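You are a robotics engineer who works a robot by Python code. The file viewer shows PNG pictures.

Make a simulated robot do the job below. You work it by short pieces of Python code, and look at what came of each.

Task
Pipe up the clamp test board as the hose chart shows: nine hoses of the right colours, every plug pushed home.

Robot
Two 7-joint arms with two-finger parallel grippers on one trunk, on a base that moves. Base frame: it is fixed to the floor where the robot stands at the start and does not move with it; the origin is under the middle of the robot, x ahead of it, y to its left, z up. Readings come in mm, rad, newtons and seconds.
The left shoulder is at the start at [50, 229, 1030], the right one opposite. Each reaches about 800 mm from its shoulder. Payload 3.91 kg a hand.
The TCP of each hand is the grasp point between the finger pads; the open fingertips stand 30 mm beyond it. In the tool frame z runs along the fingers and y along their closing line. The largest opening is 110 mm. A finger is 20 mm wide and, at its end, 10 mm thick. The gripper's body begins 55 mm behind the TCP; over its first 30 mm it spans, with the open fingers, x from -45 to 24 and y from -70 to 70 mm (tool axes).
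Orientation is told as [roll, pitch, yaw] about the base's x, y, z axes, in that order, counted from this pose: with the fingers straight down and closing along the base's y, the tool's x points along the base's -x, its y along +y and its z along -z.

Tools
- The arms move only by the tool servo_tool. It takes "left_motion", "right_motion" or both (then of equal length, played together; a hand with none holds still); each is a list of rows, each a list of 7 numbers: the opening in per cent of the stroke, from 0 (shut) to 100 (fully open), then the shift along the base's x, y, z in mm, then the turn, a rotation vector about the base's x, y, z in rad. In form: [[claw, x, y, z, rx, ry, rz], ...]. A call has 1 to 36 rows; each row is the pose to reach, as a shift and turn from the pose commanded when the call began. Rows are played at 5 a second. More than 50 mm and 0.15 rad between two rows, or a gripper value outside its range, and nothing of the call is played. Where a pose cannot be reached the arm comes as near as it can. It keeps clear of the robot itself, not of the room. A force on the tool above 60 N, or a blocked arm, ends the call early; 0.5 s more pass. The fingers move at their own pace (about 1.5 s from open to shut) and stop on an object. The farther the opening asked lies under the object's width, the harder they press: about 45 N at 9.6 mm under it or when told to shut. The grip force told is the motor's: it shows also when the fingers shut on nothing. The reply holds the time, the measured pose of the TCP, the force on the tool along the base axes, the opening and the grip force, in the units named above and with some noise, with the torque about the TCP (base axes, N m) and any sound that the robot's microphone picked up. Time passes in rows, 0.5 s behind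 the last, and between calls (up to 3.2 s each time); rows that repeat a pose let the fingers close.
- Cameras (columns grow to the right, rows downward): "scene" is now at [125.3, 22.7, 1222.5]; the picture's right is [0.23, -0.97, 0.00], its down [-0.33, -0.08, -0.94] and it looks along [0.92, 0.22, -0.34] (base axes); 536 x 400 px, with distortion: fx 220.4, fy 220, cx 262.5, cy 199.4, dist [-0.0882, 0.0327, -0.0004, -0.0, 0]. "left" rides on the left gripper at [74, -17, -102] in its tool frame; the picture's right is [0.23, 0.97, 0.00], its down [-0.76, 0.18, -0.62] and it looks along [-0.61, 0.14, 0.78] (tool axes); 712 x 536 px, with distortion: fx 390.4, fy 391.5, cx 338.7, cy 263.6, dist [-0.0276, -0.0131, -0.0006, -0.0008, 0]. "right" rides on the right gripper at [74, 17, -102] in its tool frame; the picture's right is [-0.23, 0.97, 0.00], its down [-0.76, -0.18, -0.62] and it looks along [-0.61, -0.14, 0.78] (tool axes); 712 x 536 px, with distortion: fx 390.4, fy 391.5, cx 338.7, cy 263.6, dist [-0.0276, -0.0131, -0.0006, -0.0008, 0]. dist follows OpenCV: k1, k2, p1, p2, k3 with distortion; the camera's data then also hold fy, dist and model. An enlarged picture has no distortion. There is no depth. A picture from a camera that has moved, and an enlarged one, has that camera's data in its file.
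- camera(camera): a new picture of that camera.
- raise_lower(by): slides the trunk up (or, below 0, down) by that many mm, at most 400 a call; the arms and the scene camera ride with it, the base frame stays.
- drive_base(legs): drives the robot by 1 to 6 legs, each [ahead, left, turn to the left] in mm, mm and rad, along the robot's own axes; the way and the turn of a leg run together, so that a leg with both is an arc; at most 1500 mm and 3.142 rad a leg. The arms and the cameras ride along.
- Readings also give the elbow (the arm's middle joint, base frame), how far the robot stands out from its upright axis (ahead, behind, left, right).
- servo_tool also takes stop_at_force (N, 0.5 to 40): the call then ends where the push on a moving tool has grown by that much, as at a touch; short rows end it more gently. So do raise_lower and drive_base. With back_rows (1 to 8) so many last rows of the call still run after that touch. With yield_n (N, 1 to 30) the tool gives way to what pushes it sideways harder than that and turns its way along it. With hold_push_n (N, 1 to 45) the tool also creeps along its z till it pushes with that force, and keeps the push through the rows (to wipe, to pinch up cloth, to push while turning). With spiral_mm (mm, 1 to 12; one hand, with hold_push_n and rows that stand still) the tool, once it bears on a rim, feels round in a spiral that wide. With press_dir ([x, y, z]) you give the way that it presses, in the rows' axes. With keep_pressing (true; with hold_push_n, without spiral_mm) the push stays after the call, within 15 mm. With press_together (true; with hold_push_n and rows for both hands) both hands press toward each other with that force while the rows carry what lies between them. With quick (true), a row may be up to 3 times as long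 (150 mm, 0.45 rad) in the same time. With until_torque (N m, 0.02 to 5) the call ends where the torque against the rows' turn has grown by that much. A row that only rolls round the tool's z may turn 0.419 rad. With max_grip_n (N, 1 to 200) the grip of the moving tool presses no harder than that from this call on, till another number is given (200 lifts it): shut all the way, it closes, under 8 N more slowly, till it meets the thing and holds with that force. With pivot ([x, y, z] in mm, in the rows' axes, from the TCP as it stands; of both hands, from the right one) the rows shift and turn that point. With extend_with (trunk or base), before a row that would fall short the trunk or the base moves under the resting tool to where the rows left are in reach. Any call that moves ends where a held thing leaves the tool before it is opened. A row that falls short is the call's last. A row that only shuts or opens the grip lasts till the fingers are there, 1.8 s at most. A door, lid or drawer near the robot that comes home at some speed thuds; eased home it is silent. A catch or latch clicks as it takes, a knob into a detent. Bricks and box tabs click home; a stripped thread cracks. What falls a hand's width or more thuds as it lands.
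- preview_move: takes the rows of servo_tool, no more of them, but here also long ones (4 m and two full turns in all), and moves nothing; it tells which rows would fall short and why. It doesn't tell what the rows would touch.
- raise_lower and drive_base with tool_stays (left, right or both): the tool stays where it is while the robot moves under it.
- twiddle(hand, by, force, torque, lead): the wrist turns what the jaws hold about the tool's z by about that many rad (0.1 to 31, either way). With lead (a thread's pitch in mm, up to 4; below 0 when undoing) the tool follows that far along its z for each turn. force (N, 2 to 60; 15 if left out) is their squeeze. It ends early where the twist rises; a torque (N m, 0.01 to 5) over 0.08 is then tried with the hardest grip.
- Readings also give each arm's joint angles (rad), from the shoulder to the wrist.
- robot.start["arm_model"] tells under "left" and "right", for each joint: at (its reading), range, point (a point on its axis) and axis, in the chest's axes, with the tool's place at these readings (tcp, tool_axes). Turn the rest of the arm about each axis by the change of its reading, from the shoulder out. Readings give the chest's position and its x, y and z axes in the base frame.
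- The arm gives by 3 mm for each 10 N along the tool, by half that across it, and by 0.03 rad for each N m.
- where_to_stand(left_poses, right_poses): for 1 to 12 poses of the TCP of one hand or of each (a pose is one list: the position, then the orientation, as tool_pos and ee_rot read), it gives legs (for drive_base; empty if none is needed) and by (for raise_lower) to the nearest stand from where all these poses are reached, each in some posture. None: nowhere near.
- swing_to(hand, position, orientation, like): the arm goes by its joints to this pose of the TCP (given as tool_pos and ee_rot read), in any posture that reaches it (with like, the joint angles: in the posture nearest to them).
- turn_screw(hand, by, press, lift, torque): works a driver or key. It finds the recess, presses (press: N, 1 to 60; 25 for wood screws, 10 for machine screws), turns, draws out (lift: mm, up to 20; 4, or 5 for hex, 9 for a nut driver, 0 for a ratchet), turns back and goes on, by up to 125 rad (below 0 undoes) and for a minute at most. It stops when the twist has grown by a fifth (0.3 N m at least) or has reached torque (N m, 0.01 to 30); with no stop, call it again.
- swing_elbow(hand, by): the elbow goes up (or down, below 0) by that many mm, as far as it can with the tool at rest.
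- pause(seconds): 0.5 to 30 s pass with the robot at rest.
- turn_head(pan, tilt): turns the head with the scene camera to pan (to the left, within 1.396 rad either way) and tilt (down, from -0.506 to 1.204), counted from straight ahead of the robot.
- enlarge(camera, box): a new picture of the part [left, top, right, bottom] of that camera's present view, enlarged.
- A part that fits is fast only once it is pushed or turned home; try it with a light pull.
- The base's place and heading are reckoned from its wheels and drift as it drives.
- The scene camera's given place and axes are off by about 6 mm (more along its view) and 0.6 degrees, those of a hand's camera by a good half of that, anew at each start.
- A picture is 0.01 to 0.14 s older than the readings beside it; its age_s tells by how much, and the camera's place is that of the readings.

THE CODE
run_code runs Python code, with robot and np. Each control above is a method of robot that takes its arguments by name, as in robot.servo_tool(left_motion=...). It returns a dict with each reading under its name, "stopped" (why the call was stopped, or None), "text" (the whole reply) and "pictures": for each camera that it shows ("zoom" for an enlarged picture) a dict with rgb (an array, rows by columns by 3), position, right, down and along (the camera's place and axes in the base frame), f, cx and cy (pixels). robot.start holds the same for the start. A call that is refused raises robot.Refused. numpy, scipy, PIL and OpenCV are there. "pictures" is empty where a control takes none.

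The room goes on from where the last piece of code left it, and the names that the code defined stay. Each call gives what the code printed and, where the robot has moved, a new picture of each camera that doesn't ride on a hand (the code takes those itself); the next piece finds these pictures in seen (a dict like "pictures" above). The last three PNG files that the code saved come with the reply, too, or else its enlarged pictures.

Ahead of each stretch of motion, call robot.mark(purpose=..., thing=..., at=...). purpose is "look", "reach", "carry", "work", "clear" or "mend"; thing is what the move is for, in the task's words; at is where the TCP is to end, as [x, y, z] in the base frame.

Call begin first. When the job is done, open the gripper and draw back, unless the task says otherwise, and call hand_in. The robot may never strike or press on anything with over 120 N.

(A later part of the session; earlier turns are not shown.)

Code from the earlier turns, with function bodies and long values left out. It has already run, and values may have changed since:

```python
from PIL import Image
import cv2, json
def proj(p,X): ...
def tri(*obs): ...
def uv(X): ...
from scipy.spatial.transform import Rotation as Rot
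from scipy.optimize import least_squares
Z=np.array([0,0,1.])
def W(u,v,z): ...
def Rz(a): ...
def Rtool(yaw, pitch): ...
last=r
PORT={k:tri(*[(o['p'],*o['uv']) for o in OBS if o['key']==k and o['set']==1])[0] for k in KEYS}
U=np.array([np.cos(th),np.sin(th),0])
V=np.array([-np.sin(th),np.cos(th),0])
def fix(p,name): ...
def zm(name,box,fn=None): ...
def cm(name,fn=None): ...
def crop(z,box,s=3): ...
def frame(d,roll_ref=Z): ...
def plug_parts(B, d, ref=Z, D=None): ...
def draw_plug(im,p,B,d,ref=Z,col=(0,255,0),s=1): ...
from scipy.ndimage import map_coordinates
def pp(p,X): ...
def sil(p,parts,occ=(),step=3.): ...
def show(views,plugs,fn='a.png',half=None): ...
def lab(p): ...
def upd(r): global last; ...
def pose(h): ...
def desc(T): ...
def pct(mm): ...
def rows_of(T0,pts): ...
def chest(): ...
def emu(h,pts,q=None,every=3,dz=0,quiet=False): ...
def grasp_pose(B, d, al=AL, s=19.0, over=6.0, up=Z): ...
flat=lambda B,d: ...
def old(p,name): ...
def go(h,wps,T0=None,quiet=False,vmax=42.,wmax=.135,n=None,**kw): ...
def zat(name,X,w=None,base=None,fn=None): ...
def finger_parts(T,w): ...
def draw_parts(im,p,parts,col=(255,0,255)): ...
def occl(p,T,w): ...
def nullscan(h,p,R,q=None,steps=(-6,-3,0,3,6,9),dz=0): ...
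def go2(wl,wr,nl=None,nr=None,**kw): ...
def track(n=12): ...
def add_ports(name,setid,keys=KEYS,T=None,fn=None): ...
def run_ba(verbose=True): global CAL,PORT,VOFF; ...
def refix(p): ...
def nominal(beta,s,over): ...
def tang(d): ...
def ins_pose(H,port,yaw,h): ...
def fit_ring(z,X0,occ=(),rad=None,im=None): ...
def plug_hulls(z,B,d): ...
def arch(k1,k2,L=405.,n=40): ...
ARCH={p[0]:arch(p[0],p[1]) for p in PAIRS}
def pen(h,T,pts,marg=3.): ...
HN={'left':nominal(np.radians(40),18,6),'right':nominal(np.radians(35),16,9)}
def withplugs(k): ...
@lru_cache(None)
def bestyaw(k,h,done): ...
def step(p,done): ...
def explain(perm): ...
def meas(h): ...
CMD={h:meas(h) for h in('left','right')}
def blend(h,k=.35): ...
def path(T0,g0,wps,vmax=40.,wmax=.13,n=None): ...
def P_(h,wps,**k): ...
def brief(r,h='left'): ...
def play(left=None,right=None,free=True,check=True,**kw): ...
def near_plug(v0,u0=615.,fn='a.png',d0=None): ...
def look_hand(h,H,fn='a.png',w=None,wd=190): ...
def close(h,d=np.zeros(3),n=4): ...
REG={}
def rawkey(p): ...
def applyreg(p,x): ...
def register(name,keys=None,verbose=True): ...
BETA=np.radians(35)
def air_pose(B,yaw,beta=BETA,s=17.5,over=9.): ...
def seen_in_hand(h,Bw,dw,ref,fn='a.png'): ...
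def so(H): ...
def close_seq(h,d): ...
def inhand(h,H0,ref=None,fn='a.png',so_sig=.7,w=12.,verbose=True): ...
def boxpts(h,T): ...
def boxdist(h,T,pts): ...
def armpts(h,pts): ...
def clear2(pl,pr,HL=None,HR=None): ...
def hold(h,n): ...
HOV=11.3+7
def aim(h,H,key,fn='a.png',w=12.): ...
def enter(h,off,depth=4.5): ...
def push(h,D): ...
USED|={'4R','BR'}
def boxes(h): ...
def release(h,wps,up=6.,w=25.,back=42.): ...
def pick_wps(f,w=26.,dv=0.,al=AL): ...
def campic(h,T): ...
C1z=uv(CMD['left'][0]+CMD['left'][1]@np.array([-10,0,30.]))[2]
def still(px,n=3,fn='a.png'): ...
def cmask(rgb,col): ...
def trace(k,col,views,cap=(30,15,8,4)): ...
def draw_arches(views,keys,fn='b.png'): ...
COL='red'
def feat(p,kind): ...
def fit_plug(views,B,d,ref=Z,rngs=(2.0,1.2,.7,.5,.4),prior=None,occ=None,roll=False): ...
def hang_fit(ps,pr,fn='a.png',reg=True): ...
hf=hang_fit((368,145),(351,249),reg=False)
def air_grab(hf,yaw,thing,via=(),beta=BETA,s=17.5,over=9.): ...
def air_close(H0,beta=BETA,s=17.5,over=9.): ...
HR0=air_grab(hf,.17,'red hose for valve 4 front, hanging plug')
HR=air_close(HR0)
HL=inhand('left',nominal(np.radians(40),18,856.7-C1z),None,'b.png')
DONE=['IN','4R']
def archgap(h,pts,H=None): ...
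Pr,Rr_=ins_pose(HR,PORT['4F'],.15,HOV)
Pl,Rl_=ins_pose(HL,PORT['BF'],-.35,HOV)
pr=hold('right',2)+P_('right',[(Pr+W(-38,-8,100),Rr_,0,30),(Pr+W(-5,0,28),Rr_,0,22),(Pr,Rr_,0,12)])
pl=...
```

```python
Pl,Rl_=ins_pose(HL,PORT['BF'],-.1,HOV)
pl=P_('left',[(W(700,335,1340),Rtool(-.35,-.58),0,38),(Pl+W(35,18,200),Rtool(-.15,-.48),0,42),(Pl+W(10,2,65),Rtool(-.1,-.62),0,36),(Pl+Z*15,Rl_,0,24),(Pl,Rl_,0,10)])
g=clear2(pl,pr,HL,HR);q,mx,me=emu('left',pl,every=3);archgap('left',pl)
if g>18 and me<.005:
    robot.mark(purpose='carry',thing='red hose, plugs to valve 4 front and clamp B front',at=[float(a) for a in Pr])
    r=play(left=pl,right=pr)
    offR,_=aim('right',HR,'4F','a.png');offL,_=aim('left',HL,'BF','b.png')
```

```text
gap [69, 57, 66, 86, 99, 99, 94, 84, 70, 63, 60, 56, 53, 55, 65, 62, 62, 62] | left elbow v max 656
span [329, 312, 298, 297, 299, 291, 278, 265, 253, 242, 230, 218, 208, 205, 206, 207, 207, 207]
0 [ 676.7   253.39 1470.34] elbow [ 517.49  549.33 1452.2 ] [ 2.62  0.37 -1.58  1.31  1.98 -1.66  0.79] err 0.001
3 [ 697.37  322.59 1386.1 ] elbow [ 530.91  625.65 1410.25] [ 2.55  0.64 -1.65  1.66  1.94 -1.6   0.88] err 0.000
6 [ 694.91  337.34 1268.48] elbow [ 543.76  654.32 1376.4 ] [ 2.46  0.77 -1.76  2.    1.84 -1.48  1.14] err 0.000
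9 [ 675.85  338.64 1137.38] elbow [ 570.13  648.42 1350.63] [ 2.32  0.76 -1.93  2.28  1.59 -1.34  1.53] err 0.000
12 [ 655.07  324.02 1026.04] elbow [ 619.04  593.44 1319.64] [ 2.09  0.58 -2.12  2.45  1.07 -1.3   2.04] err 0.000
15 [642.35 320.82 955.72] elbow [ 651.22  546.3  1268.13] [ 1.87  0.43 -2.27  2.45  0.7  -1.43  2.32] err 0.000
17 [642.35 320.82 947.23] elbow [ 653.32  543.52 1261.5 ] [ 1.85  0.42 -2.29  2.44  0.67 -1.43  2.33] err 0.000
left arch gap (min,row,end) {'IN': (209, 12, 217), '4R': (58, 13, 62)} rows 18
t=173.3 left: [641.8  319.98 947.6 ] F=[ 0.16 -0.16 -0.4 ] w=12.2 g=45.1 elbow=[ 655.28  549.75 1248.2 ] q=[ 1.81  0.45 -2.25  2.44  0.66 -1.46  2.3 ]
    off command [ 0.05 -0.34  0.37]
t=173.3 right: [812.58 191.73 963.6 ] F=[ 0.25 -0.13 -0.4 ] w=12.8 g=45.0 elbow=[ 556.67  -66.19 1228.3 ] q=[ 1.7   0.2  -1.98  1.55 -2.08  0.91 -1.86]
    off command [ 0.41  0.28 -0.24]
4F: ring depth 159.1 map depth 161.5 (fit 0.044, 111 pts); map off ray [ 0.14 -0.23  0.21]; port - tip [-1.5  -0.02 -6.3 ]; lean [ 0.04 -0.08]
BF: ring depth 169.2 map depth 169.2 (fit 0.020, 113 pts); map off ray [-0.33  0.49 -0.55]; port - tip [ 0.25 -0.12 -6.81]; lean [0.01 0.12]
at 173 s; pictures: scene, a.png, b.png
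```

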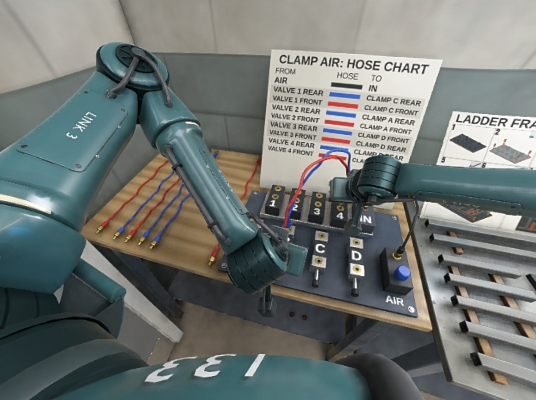

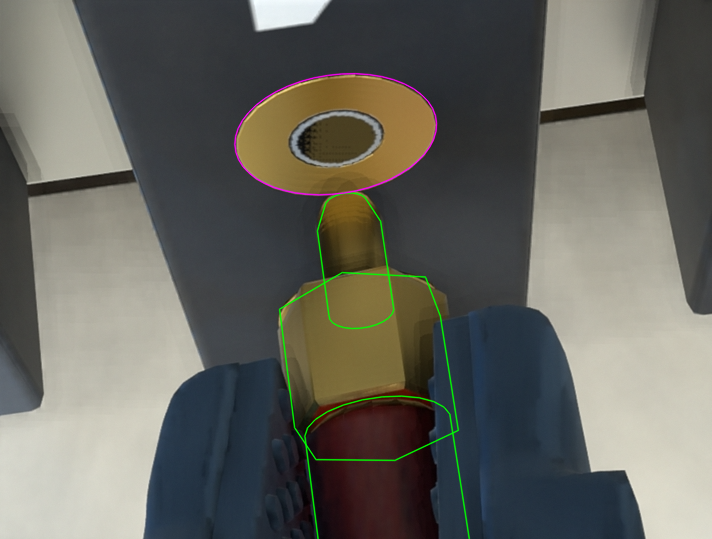

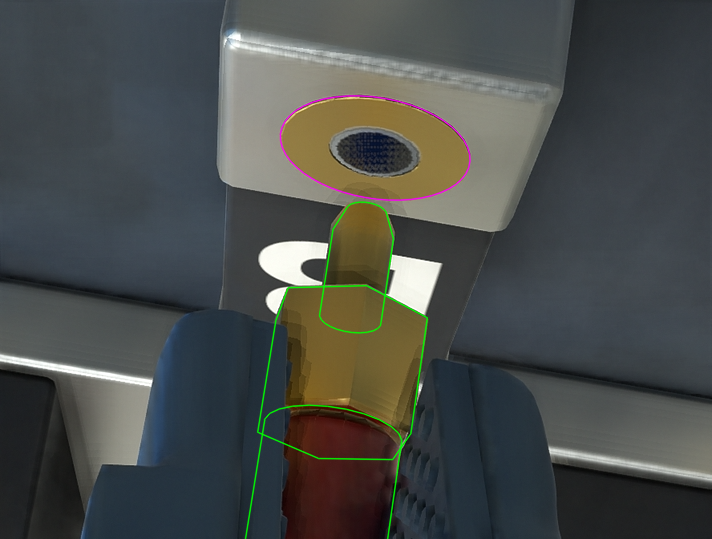

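```python
def seat(jobs,thing):
    # jobs: {hand:(H,key,off)}
    h0=list(jobs)[0];robot.mark(purpose='work',thing=thing,at=[float(a) for a in CMD[h0][0]-Z*HOV])
    def bias(h):
        zz=CMD[h][1][:,2]*np.array([1,1,0]);return zz/np.linalg.norm(zz)*(.6 if h=='right' else 0)
    play(**{h:enter(h,j[2]+bias(h)) for h,j in jobs.items()},free=False,check=False)
    ims=[];ok={}
    for h,(H,k,_) in jobs.items():
        o,im=aim(h,H,k,None);ims.append(im);ok[h]=o[2]>1.3 and np.hypot(o[0],o[1])<1.8 and last[h+'_ft_force'][2]<7
    Image.fromarray(np.hstack(ims)).save('a.png');ims=[]
    for h,(H,k,_) in jobs.items():
        if not ok[h]: print('NOT IN MOUTH',h,k);continue
        r=play(**{h:push(h,14.5)},free=False,check=False,stop_at_force=30)
        o,im=aim(h,H,k,None);ims.append(im)
        if 'snap' in r['text']: USED.add(k)
        else: print('NO SNAP',h,k)
    if ims: Image.fromarray(np.hstack(ims)).save('b.png')
seat({'right':(HR,'4F',offR),'left':(HL,'BF',offL)},'red hose plugs into valve 4 front and clamp B front')
```

```text
t=174.8 left: [641.71 320.58 936.1 ] F=[-1.08 -0.24  3.1 ] w=12.2 g=45.0 elbow=[ 659.42  544.67 1241.3 ] q=[ 1.77  0.44 -2.27  2.42  0.62 -1.46  2.31]
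t=174.8 right: [812.71 189.98 954.9 ] F=[1.77 0.04 3.1 ] w=12.8 g=45.4 elbow=[ 557.85  -62.97 1220.4 ] q=[ 1.68  0.2  -1.99  1.55 -2.11  0.9  -1.84]
4F: ring depth 155.5 map depth 157.5 (fit 0.040, 103 pts); map off ray [-0.39  0.12 -0.65]; port - tip [-0.31 -0.02  2.56]; lean [-0.15 -0.21]
BF: ring depth 164.1 map depth 163.7 (fit 0.015, 92 pts); map off ray [-0.01  0.97  0.02]; port - tip [-0.07 -0.15  3.81]; lean [-0.15  0.18]
t=176.5 right: [812.49 190.02 945.7 ] F=[-1.6   1.06 14.1 ] w=12.8 g=44.8 elbow=[ 556.73  -64.07 1213.6 ] q=[ 1.66  0.2  -2.    1.54 -2.14  0.89 -1.82]
    ['heard: snap']
4F: ring depth 150.6 map depth 153.0 (fit 0.034, 58 pts); map off ray [-0.21  0.46 -0.39]; port - tip [-0.88 -0.07 11.38]; lean [-0.71 -0.25]
t=178.1 left: [641.06 321.63 930.2 ] F=[-4.28  1.26 21.2 ] w=12.2 g=45.2 elbow=[ 657.29  553.65 1219.3 ] q=[ 1.68  0.46 -2.25  2.4   0.54 -1.51  2.28]
    ['heard: snap']
BF: ring depth 161.6 map depth 161.4 (fit 0.017, 59 pts); map off ray [-0.51  0.23 -1.17]; port - tip [ 0.24 -0.   10.46]; lean [-1.29  0.31]
at 178 s; pictures: scene, a.png, b.png
```

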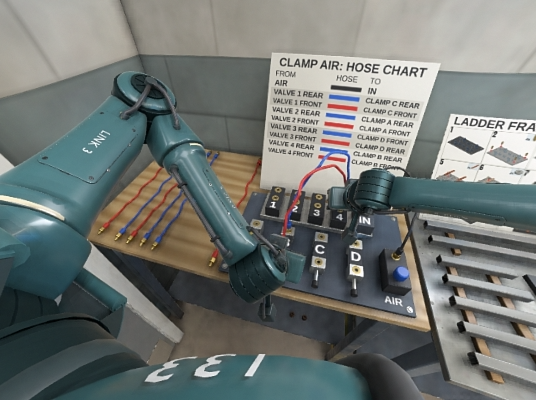

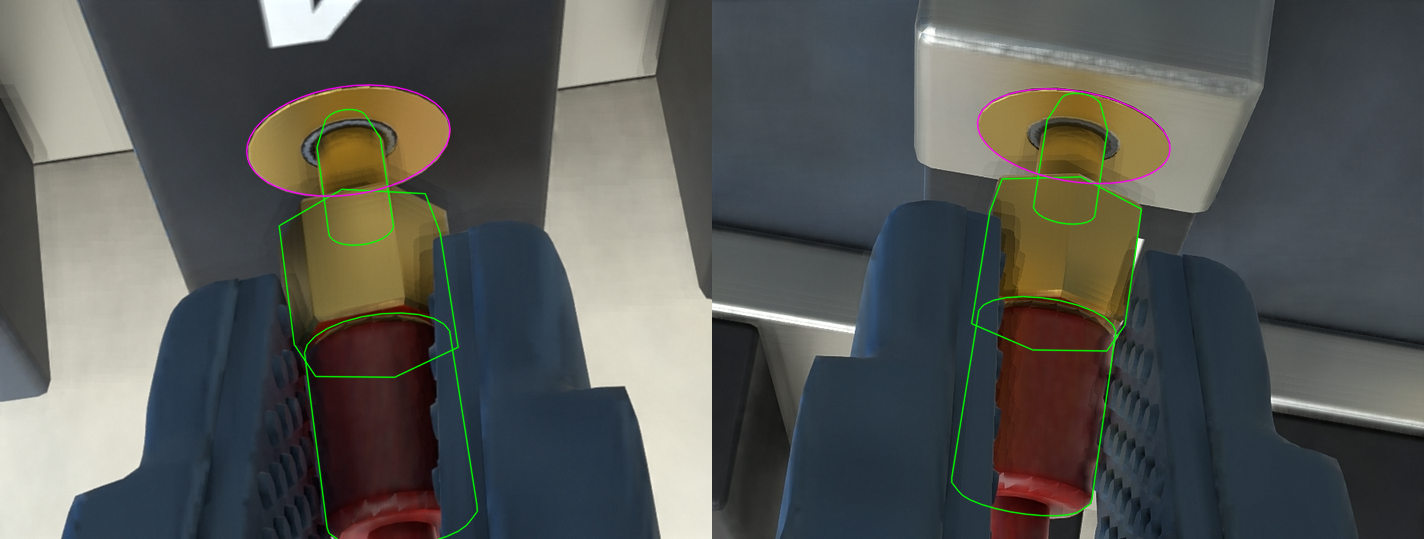

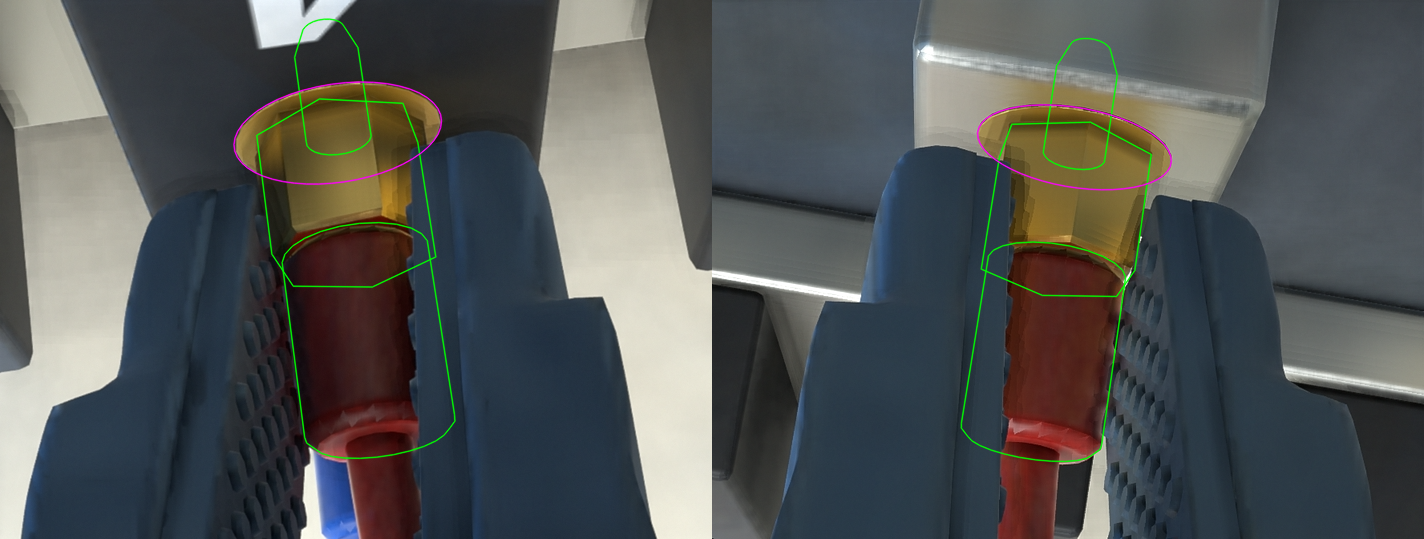

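```python
print(uv(chest()[0]));DONE.append('4F')
COL='red';f=near_plug(487.3,617)
wp,Pg=pick_wps(f,25,dv=3.)
pl=release('left',[(W(632,385,985),Rtool(-.05,-.35),25),(W(660,455,975),Rtool(0,.3),25)]+wp,up=8.5,back=34)
READY=(W(645,135,1195),Rtool(.45,-.55),44)
pr=release('right',[(W(725,165,1085),Rtool(.25,-.6),34),READY],up=7)
emu('left',pl);clear2(pl,pr);archgap('left',pl[5:]);archgap('right',pr[5:])
```

```text
[ 258.77  272.26 1200.9 ]
plug [616.64 487.43 856.5 ] [ 1.  0. -0.] 0.119 [array([616.64, 487.43]), array([616.63, 487.4 ]), array([616.64, 487.4 ])]
0 [642.61 320.59 927.5 ] elbow [ 654.23  557.14 1222.45] [ 1.69  0.47 -2.25  2.39  0.56 -1.48  2.26] err 0.001
3 [636.47 320.69 935.81] elbow [ 654.07  556.42 1226.6 ] [ 1.7   0.47 -2.23  2.42  0.58 -1.51  2.27] err 0.001
6 [625.65 353.46 977.16] elbow [ 625.81  619.26 1266.38] [ 1.87  0.68 -2.14  2.51  0.92 -1.37  2.06] err 0.000
9 [643.5  414.3  983.56] elbow [ 571.82  695.67 1270.82] [ 2.01  0.97 -2.18  2.32  1.46 -1.22  1.48] err 0.000
12 [659.83 452.33 975.93] elbow [ 571.13  699.92 1259.23] [ 1.95  1.   -2.19  2.01  1.89 -1.35  1.06] err 0.000
15 [655.92 480.23 943.3 ] elbow [ 593.78  680.12 1232.35] [ 1.78  0.92 -2.21  1.7   2.15 -1.53  0.78] err 0.000
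18 [651.01 490.21 893.33] elbow [ 615.84  651.52 1193.75] [ 1.59  0.8  -2.24  1.46  2.26 -1.61  0.62] err 0.000
21 [650.69 490.48 877.54] elbow [ 618.38  646.74 1185.19] [ 1.55  0.79 -2.24  1.43  2.26 -1.59  0.6 ] err 0.000
gap [61, 61, 61, 62, 66, 72, 93, 115, 137, 161, 185, 208, 229, 248, 267, 284, 296, 306, 314, 318, 320, 320] | left elbow v max 702
left arch gap (min,row,end) {'IN': (229, 0, 310), '4R': (82, 5, 111), '4F': (13, 0, 112)} rows 17
right arch gap (min,row,end) {'IN': (26, 1, 120), '4R': (32, 0, 192), '4F': (-3, 0, 155)} rows 8
at 178 s; pictures: a.png
```

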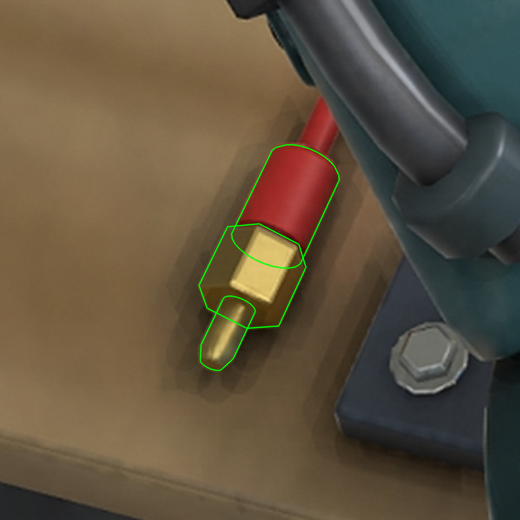

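```python
def let_go(thing,hands=('left','right'),back={},wps={}):
    D={}
    for h in hands:
        up=float(np.clip((meas(h)[0]-CMD[h][0])[2]+1,4,10));D[h]=release(h,wps.get(h,[]),up=up,back=back.get(h,42));print(h,'unload',up)
    robot.mark(purpose='clear',thing=thing,at=[float(a) for a in D[hands[0]][-1][0]])
    return play(**D)
let_go('red hose, valve 4 front to clamp B front',back={'left':34})
pl=P_('left',[(W(636,382,985),Rtool(-.05,-.33),25),(W(660,455,975),Rtool(0,.3),25)]+wp)
pr=P_('right',[(W(725,165,1085),Rtool(.25,-.6),34),READY])
clear2(pl,pr);archgap('left',pl);archgap('right',pr)
robot.mark(purpose='reach',thing='red hose for valve 3 front, near plug',at=[float(a) for a in Pg])
r=play(left=pl,right=pr);print(uv(chest()[0]))
look_hand('left',nominal(np.radians(40),18.5,6.1));
vs=[zm('scene',[230,110,440,300]),cm('right')]
ARCH['4R']=trace('4R','blue',vs,cap=(15,8,4));ARCH['4F']=trace('4F','red',vs);draw_arches(vs,['4R','4F'])
for k in('4R','4F'): print(k,np.array([uv(a) for a in ARCH[k][::5]]).round().T)
```

```text
left unload 9.888508109304212
right unload 8.543681893469397
t=180.1 left: [621.88 322.86 955.3 ] F=[-0.12  0.38  0.6 ] w=25.4 g=0.1 elbow=[ 657.07  558.61 1234.8 ] q=[ 1.72  0.47 -2.18  2.5   0.64 -1.58  2.28]
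    off command [ 0.4   0.18 -1.06]
t=180.1 right: [788.07 186.95 980.5 ] F=[-1.13  0.9  -0.3 ] w=25.0 g=0.0 elbow=[ 550.68  -82.27 1238.5 ] q=[ 1.73  0.26 -1.97  1.68 -2.12  0.95 -1.79]
    off command [-0.27 -0.54  0.06]
gap [74, 91, 101, 119, 144, 167, 193, 218, 242, 264, 281, 294, 305, 313, 318, 320, 320] | left elbow v max 703
left arch gap (min,row,end) {'IN': (231, 0, 310), '4R': (79, 5, 111), '4F': (11, 1, 112)} rows 17
right arch gap (min,row,end) {'IN': (25, 1, 120), '4R': (31, 0, 192), '4F': (-3, 0, 155)} rows 9
t=183.6 left: [650.94 490.32 877.3 ] F=[-0.32  0.    0.8 ] w=25.4 g=0.2 elbow=[ 618.91  653.19 1177.2 ] q=[ 1.52  0.82 -2.17  1.44  2.22 -1.61  0.62]
    off command [ 0.44  0.02 -0.35]
t=183.6 right: [ 645.47  133.15 1195.3 ] F=[-0.18  0.57  0.1 ] w=44.1 g=0.1 elbow=[ 432.1  -182.04 1341.5 ] q=[ 2.18  0.7  -1.67  2.12 -1.41  1.19 -2.32]
    off command [ 0.05 -1.07 -0.04]
[ 260.86  272.62 1198.8 ]
4R [[ 863.  862.  857.  837.  804.  773.  753.  737.  735.]
 [ 194.  193.  202.  223.  259.  284.  307.  317.  319.]
 [ 938.  989. 1039. 1079. 1086. 1057. 1017.  971.  922.]]
4F [[ 828.  826.  816.  793.  762.  726.  695.  672.  662.]
 [ 194.  198.  212.  239.  278.  303.  316.  322.  319.]
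 [ 938.  988. 1035. 1069. 1076. 1053. 1015.  971.  922.]]
at 184 s; pictures: scene, a.png, b.png
```

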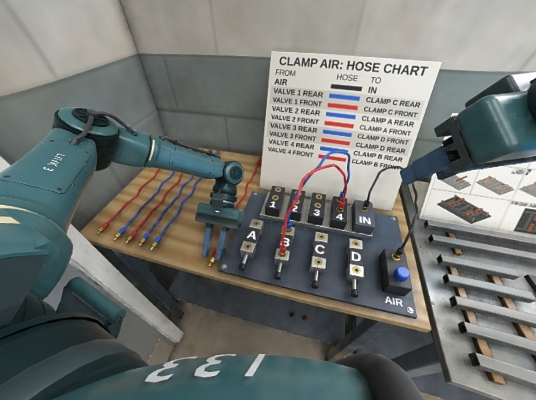

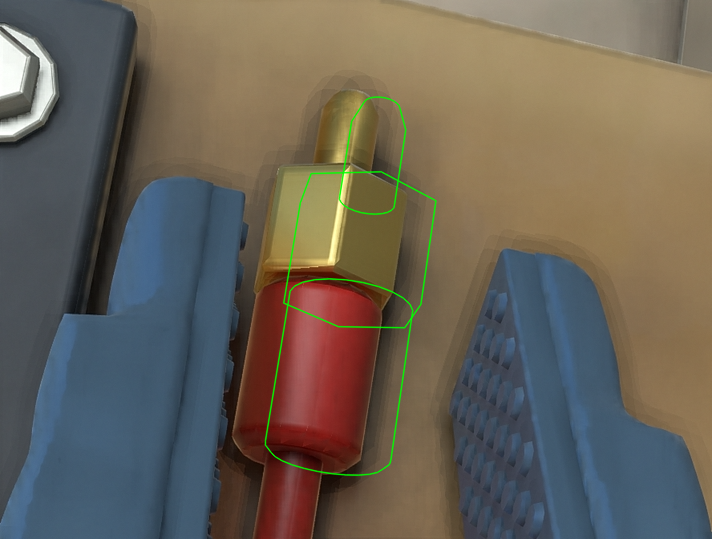

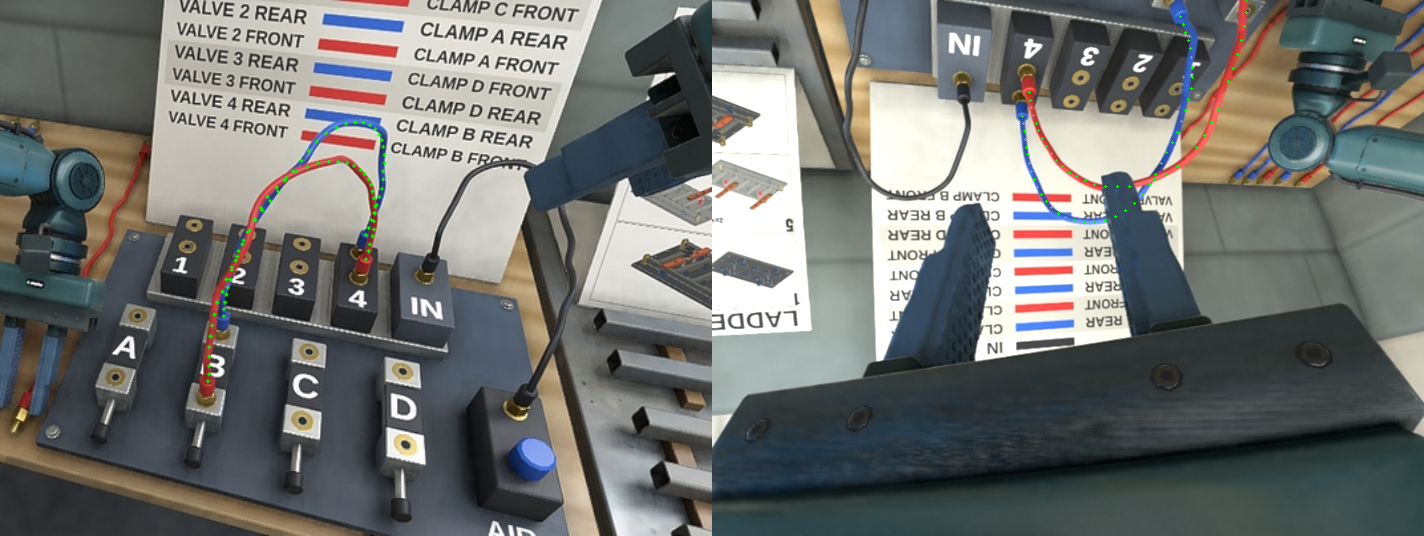

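```python
def lift_hang(thing,HANG,dv=0.,via=None):
    global C1z
    play(left=close('left',W(0,dv,0)),check=False)
    C1z=uv(CMD['left'][0]+CMD['left'][1]@np.array([-10,0,30.]))[2];print('C1z',C1z)
    c=CMD['left'];vl=c[0]@V
    via=via or [(W(725,vl+3,1010),Rtool(0,.58),0),(W(790,vl+8,1150),Rtool(0,.15),0),(W(795,vl+5,1250),Rtool(-.05,-.2),0,20),(W(765,vl-20,1400),Rtool(-.45,-.5),0,34),(W(750,405,1475),Rtool(-.85,-.62),0,32)]
    pl=P_('left',[(c[0]+W(4,0,35),c[1],0,25)]+via+[(*HANG,30)])
    q,mx,me=emu('left',pl,every=7);print(len(pl),'elbow max',mx,me)
    if mx>722: raise RuntimeError('elbow')
    robot.mark(purpose='carry',thing=thing,at=[float(a) for a in HANG[0]])
    play(left=pl)
    upd(robot.pause(seconds=22))
    cm('right','b.png');T=CMD['left'];hd=T[1][:,2]*np.array([1,1,0]);X=T[0]+hd/np.linalg.norm(hd)*123-Z*346
    px=proj(cm('scene'),X);print(uv(X),px,proj(cm('right'),X));still(px)
HANG=(W(742,310,1486),Rtool(-1.2,-.68),0)
Pl,Rl_=ins_pose(HN['left'],PORT['3F'],-1.72,HOV)
emu('left',path(HANG[:2],0,[(W(830,345,1250),Rtool(-1.55,-.68),0),(Pl+W(5,45,70),Rl_,0),(Pl,Rl_,0)]),q=np.array([2.63,.34,-1.58,1.28,1.98,-1.66,.2]),every=4)
lift_hang('red hose for valve 3 front',HANG,dv=-1.)
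```

```text
0 [ 747.76  313.01 1475.98] elbow [ 566.47  579.19 1406.44] [ 2.39  0.5  -1.46  1.    2.21 -1.69 -0.21] err 0.000
4 [ 811.59  340.01 1340.98] elbow [ 601.43  624.67 1327.85] [ 2.1   0.69 -1.47  1.2   2.2  -1.54 -0.52] err 0.000
8 [ 832.98  342.51 1186.18] elbow [ 614.13  648.88 1253.53] [ 1.81  0.8  -1.51  1.35  2.18 -1.36 -0.82] err 0.000
12 [ 836.29  318.03 1028.06] elbow [ 627.22  635.48 1185.93] [ 1.52  0.76 -1.56  1.34  2.14 -1.15 -1.08] err 0.000
15 [831.32 274.25 962.51] elbow [ 639.08  604.49 1156.8 ] [ 1.41  0.64 -1.6   1.29  2.1  -1.01 -1.1 ] err 0.001
t=184.5 left: [650.84 489.97 877.9 ] F=[ 0.34 -0.42  0.8 ] w=12.0 g=45.0 elbow=[ 615.95  652.25 1176.9 ] q=[ 1.52  0.81 -2.17  1.44  2.22 -1.61  0.63]
    off command [0.55 0.05 1.13]
C1z 850.9044008193513
0 [651.25 489.5  884.29] elbow [ 615.23  655.07 1179.7 ] [ 1.54  0.82 -2.17  1.45  2.22 -1.62  0.64] err 0.000
7 [ 778.85  496.63 1111.35] elbow [ 587.29  671.19 1291.02] [ 2.06  0.87 -2.01  1.43  2.06 -1.78  0.7 ] err 0.000
14 [ 792.85  492.68 1275.02] elbow [ 542.5   689.32 1341.52] [ 2.38  0.92 -1.87  1.52  1.88 -1.73  0.65] err 0.000
21 [ 749.36  400.14 1476.17] elbow [ 538.33  628.31 1405.78] [ 2.5   0.66 -1.57  1.11  2.1  -1.76  0.01] err 0.000
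25 [ 742.  310. 1486.] elbow [ 562.09  573.69 1413.15] [ 2.42  0.48 -1.47  0.97  2.21 -1.7  -0.19] err 0.000
26 elbow max 689.3240443331474 0.00044631424124588526
t=190.2 left: [ 742.32  309.23 1486.5 ] F=[-0.29 -0.09 -1.2 ] w=12.0 g=45.3 elbow=[ 564.57  576.75 1410.8 ] q=[ 2.4   0.49 -1.44  0.99  2.19 -1.7  -0.18]
    off command [ 0.53 -0.79  0.36]
[ 786.67  195.05 1140.13] [367.   141.62] [357.83 262.37]
at 214 s; pictures: scene, b.png, a.png
```

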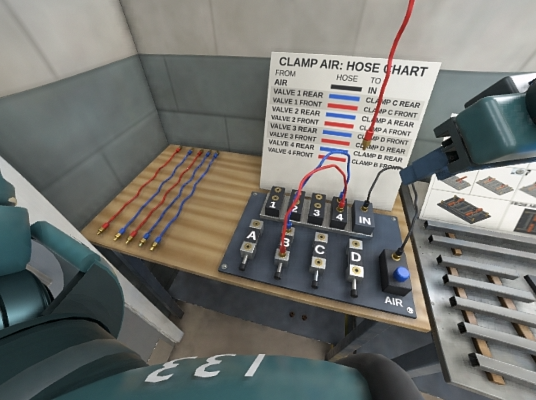

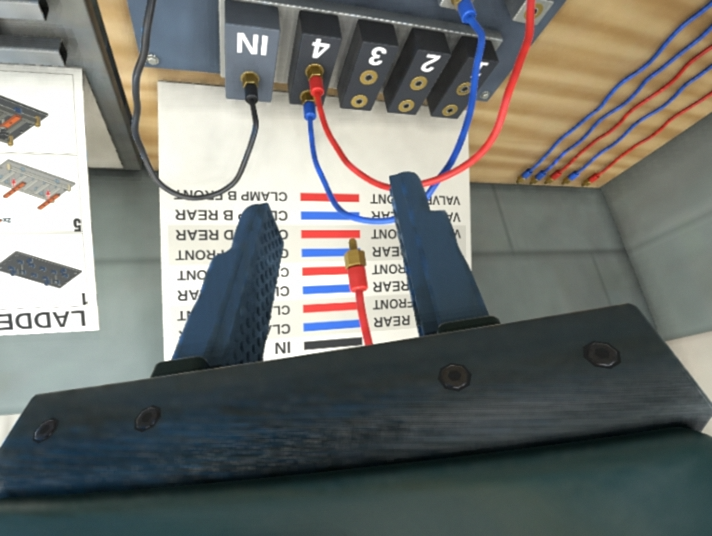

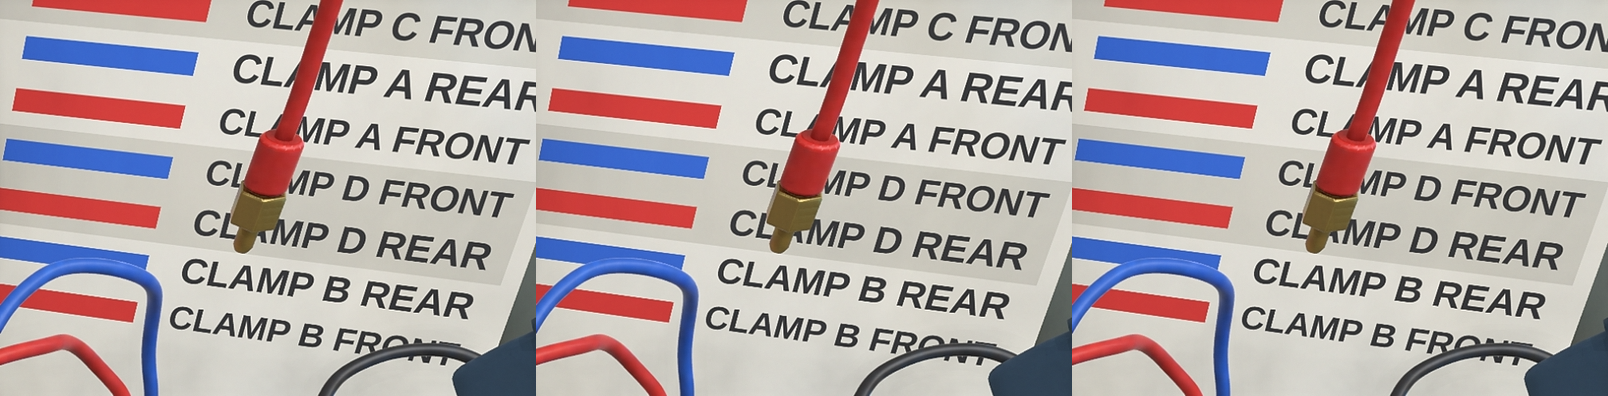

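```python
hf=hang_fit((367,141),(356,266),'b.png')
if hf[3]<.15 and abs(hf[1][2])>.995:
    HR0=air_grab(hf,.42,'red hose for clamp D rear, hanging plug')
```

```text
scene registered on ['AF', 'AR', 'CF', 'CR', 'DF', 'DR', '1F', '1R', '3F', '3R'] [-0.01 -0.06  0.11  0.19 -0.07  0.01] rms 0.07
right registered on ['1R', '2F', '2R', '3F', '3R'] [-0.14 -0.46 -0.01 -0.37  0.44 -1.16] rms 0.04
rough [ 791.09  194.28 1140.18] [0.9, 0.9]
   [ 792.71  194.44 1130.25] [ 0.02 -0.01  1.  ] 0.082
   [ 792.69  194.44 1130.25] [ 0.02 -0.01  1.  ] 0.084
   [ 792.71  194.44 1130.24] [ 0.02 -0.01  1.  ] 0.078
gap [211, 199, 182, 168, 155, 143, 137, 135] | left elbow v max 574
t=216.0 right: [ 778.93  187.29 1166.6 ] F=[-0.32 -0.63 -0.4 ] w=34.0 g=0.0 elbow=[ 511.73 -103.62 1325.9 ] q=[ 2.01  0.37 -1.74  1.65 -1.56  1.07 -2.41]
    off command [0.45 0.09 0.19]
right no ports
by map   [ 7.35 -0.67 39.52] 35.3
by image [ 7.97 -0.05 37.98] 35.3 0.053
s,over (17.341706576131184, 9.350508002486825) y -0.3590148538366377
at 216 s; pictures: scene, b.png, a.png
```

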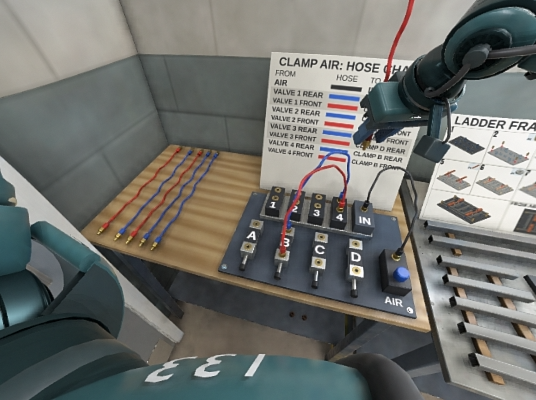

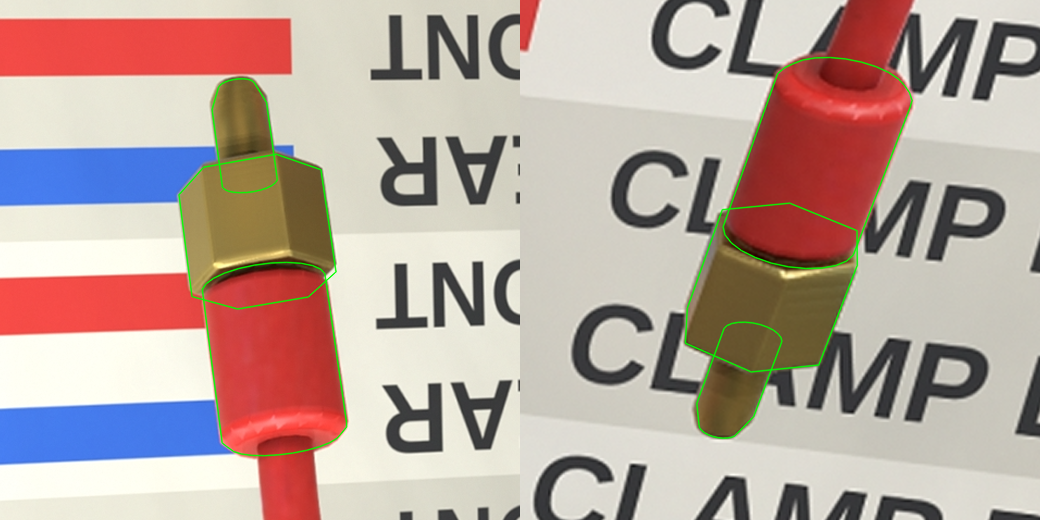

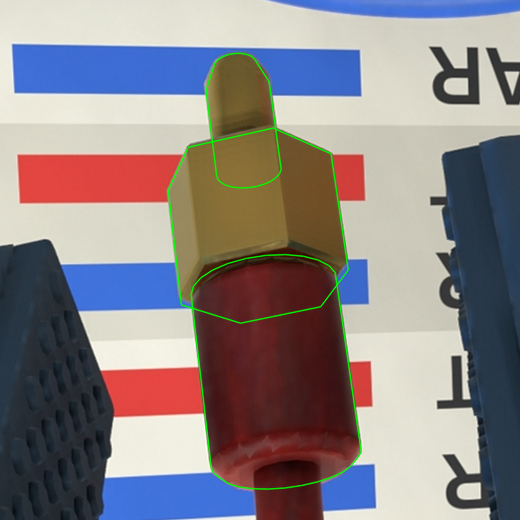

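```python
HR=air_close(HR0)
HL=inhand('left',nominal(np.radians(40),19,856.7-C1z),None,'b.png')
Pr,Rr_=ins_pose(HR,PORT['DR'],.3,HOV);Pl,Rl_=ins_pose(HL,PORT['3F'],-1.72,HOV)
pl=P_('left',[(W(825,335,1270),Rtool(-1.55,-.68),0,42),(Pl+W(10,42,130),Rl_,0,42),(Pl+W(3,22,50),Rl_,0,30),(Pl+W(0,2,12),Rl_,0,22),(Pl,Rl_,0,10)])
pr=hold('right',4)+P_('right',[(W(738,160,1110),Rtool(.36,-.61),0,20),(Pr+W(0,2,70),Rr_,0,22),(Pr+Z*15,Rr_,0,20),(Pr,Rr_,0,10)])
g=clear2(pl,pr,HL,HR);q,mx,me=emu('left',pl,every=4);archgap('left',pl);archgap('right',pr)
```

```text
t=217.6 right: [ 779.09  187.13 1166.7 ] F=[-0.78  0.48 -0.1 ] w=12.5 g=45.3 elbow=[ 514.22 -106.5  1324.6 ] q=[ 2.01  0.37 -1.74  1.65 -1.56  1.07 -2.41]
    off command [ 0.46 -0.1   0.2 ]
right in hand [ 7.78  0.04 38.63] ang 35.5 s,over [17.35  9.46] (prior [17.35  9.35] ) res [0.06 0.06 0.06]
left in hand [ 7.06  0.13 40.98] ang 40.2 s,over [19.39  5.95] (prior [19.   5.8] ) res [0.09 0.09 0.09]
gap [132, 129, 123, 110, 104, 104, 110, 118, 128, 137, 137, 133, 126, 118, 108, 103, 102, 102] | left elbow v max 638
span [326, 302, 269, 237, 211, 196, 190, 184, 178, 175, 173, 170, 164, 156, 146, 141, 140, 140]
0 [ 748.    312.31 1475.74] elbow [ 570.13  580.7  1405.31] [ 2.38  0.51 -1.44  1.02  2.19 -1.69 -0.2 ] err 0.001
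4 [ 810.03  332.98 1335.34] elbow [ 606.26  623.11 1323.85] [ 2.07  0.69 -1.44  1.22  2.19 -1.54 -0.53] err 0.000
8 [ 837.05  327.6  1169.96] elbow [ 623.36  637.86 1244.96] [ 1.75  0.77 -1.48  1.33  2.17 -1.35 -0.87] err 0.000
12 [ 836.18  302.45 1032.08] elbow [ 632.49  626.48 1185.47] [ 1.5   0.73 -1.54  1.34  2.12 -1.15 -1.05] err 0.000
16 [831.21 274.49 965.81] elbow [ 638.87  605.75 1155.93] [ 1.39  0.65 -1.57  1.3   2.08 -1.02 -1.09] err 0.000
17 [831.21 274.36 963.83] elbow [ 638.89  605.35 1154.99] [ 1.39  0.65 -1.57  1.3   2.08 -1.02 -1.09] err 0.000
left arch gap (min,row,end) {'IN': (112, 17, 112), '4R': (4, 15, 6), '4F': (22, 14, 29)} rows 18
right arch gap (min,row,end) {'IN': (14, 12, 18), '4R': (66, 4, 108), '4F': (62, 7, 88)} rows 18
at 218 s; pictures: scene, a.png, b.png
```

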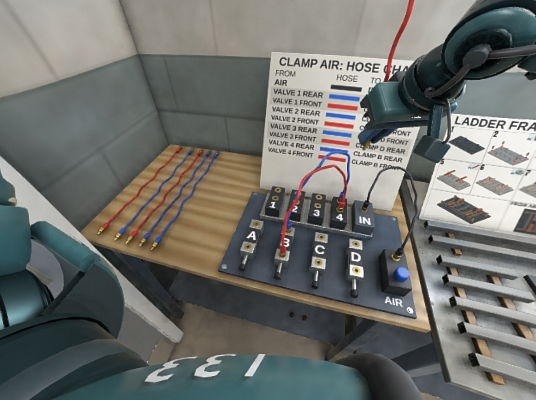

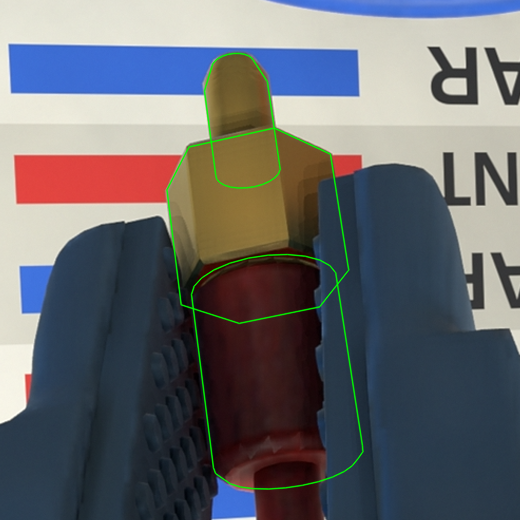

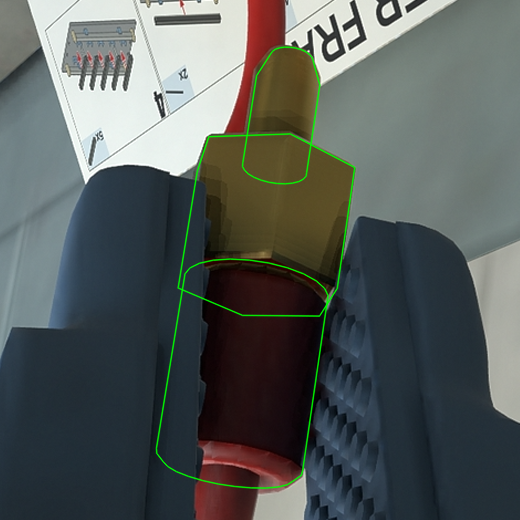

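```python
robot.mark(purpose='carry',thing='red hose, plugs to valve 3 front and clamp D rear',at=[float(a) for a in Pl])
r=play(left=pl,right=pr)
offR,_=aim('right',HR,'DR','a.png');offL,_=aim('left',HL,'3F','b.png');zm('scene',[230,110,440,300],'c.png');
```

```text
t=221.5 left: [830.76 275.52 961.7 ] F=[ 0.63 -0.01 -0.1 ] w=11.9 g=45.3 elbow=[ 636.81  606.94 1154.  ] q=[ 1.39  0.65 -1.58  1.3   2.08 -1.01 -1.09]
    off command [-0.32  0.88 -1.07]
t=221.5 right: [720.72 144.04 947.6 ] F=[0.51 0.06 0.5 ] w=12.5 g=45.1 elbow=[ 516.72 -146.22 1222.9 ] q=[ 1.67  0.5  -2.02  1.97 -2.31  0.9  -1.82]
    off command [0.08 0.68 0.21]
DR: ring depth 161.4 map depth 162.3 (fit 0.030, 111 pts); map off ray [ 0.02 -0.16 -0.01]; port - tip [-0.48 -0.82 -6.97]; lean [-0.11 -0.48]
3F: ring depth 169.8 map depth 169.7 (fit 0.025, 106 pts); map off ray [ 0.68  0.45 -0.83]; port - tip [-0.53 -1.43 -5.12]; lean [0.02 0.01]
at 222 s; pictures: scene, a.png, b.png, c.png
```

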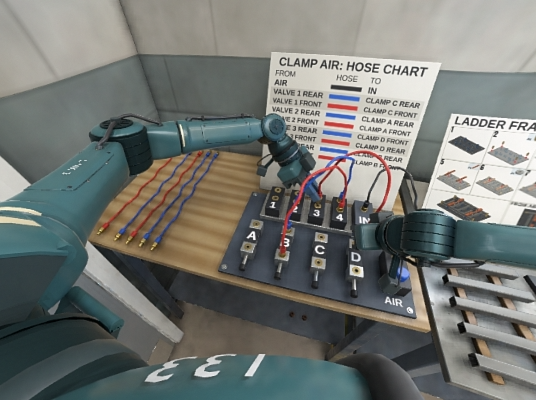

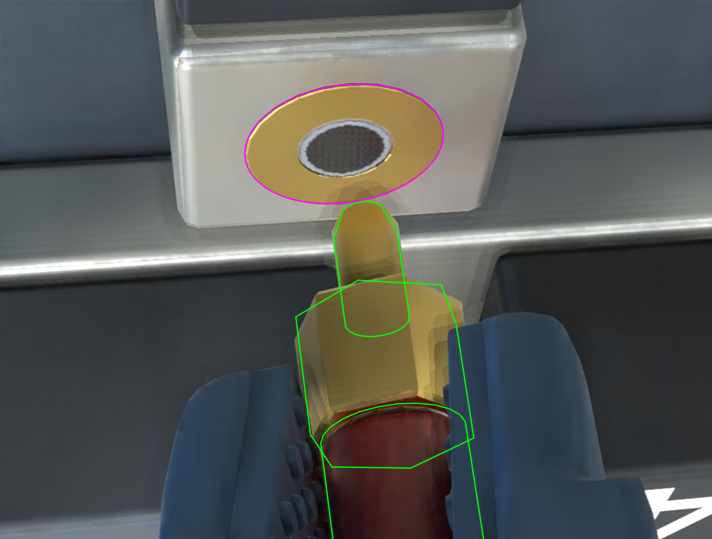

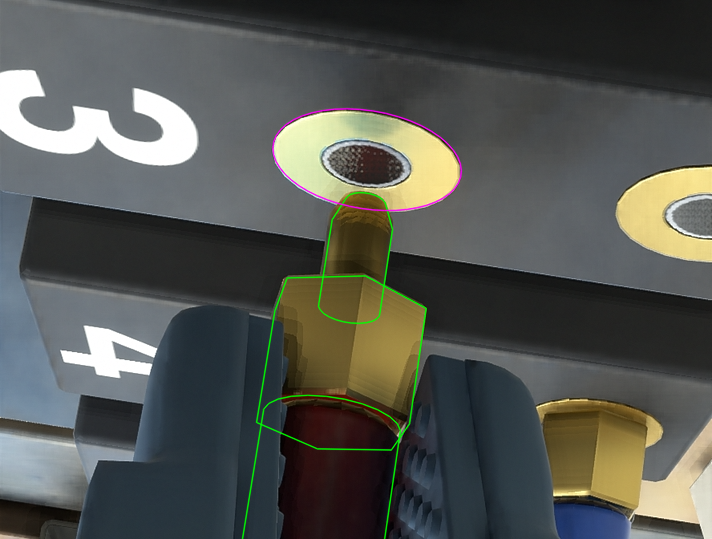

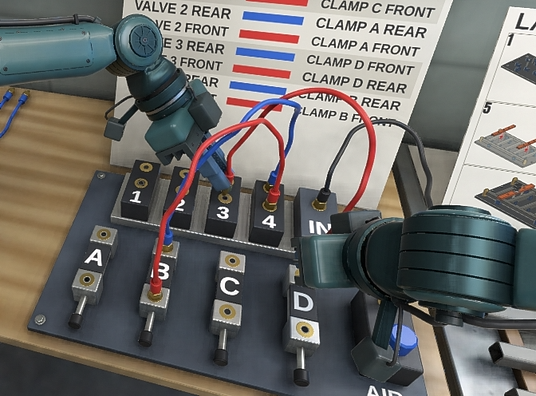

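```python
seat({'left':(HL,'3F',offL),'right':(HR,'DR',offR)},'red hose plugs into valve 3 front and clamp D rear')
```

```text
t=223.0 left: [830.32 273.28 954.5 ] F=[-0.72  0.29  1.6 ] w=12.0 g=45.4 elbow=[ 638.26  603.73 1149.9 ] q=[ 1.38  0.64 -1.58  1.29  2.08 -1.   -1.1 ]
t=223.0 right: [720.7  142.15 937.8 ] F=[-1.98 -1.37  4.  ] w=12.5 g=45.0 elbow=[ 513.48 -147.26 1215.  ] q=[ 1.65  0.5  -2.03  1.96 -2.33  0.89 -1.81]
3F: ring depth 164.3 map depth 164.5 (fit 0.031, 103 pts); map off ray [ 1.15  0.53 -1.08]; port - tip [-0.17  0.67  2.27]; lean [0.15 0.08]
DR: ring depth 157.9 map depth 157.6 (fit 0.024, 98 pts); map off ray [0.45 0.35 0.82]; port - tip [0.37 0.09 2.26]; lean [ 0.05 -0.47]
t=224.5 left: [829.89 273.98 944.8 ] F=[-3.63  0.52 12.1 ] w=11.9 g=44.7 elbow=[ 638.    602.91 1143.4 ] q=[ 1.35  0.64 -1.57  1.27  2.08 -0.99 -1.12]
    ['heard: snap']
3F: ring depth 160.8 map depth 160.7 (fit 0.033, 60 pts); map off ray [ 0.77 -0.   -0.02]; port - tip [-0.19  0.5  11.16]; lean [0.16 0.56]
t=226.1 right: [719.38 142.67 929.3 ] F=[-2.82 -2.68 14.5 ] w=12.5 g=45.1 elbow=[ 517.79 -148.61 1209.1 ] q=[ 1.62  0.49 -2.03  1.95 -2.38  0.89 -1.79]
    ['heard: snap']
DR: ring depth 154.4 map depth 154.3 (fit 0.026, 57 pts); map off ray [0.23 0.51 0.58]; port - tip [ 0.97  0.09 10.33]; lean [-0.62 -0.44]
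at 226 s; pictures: scene, a.png, b.png
```

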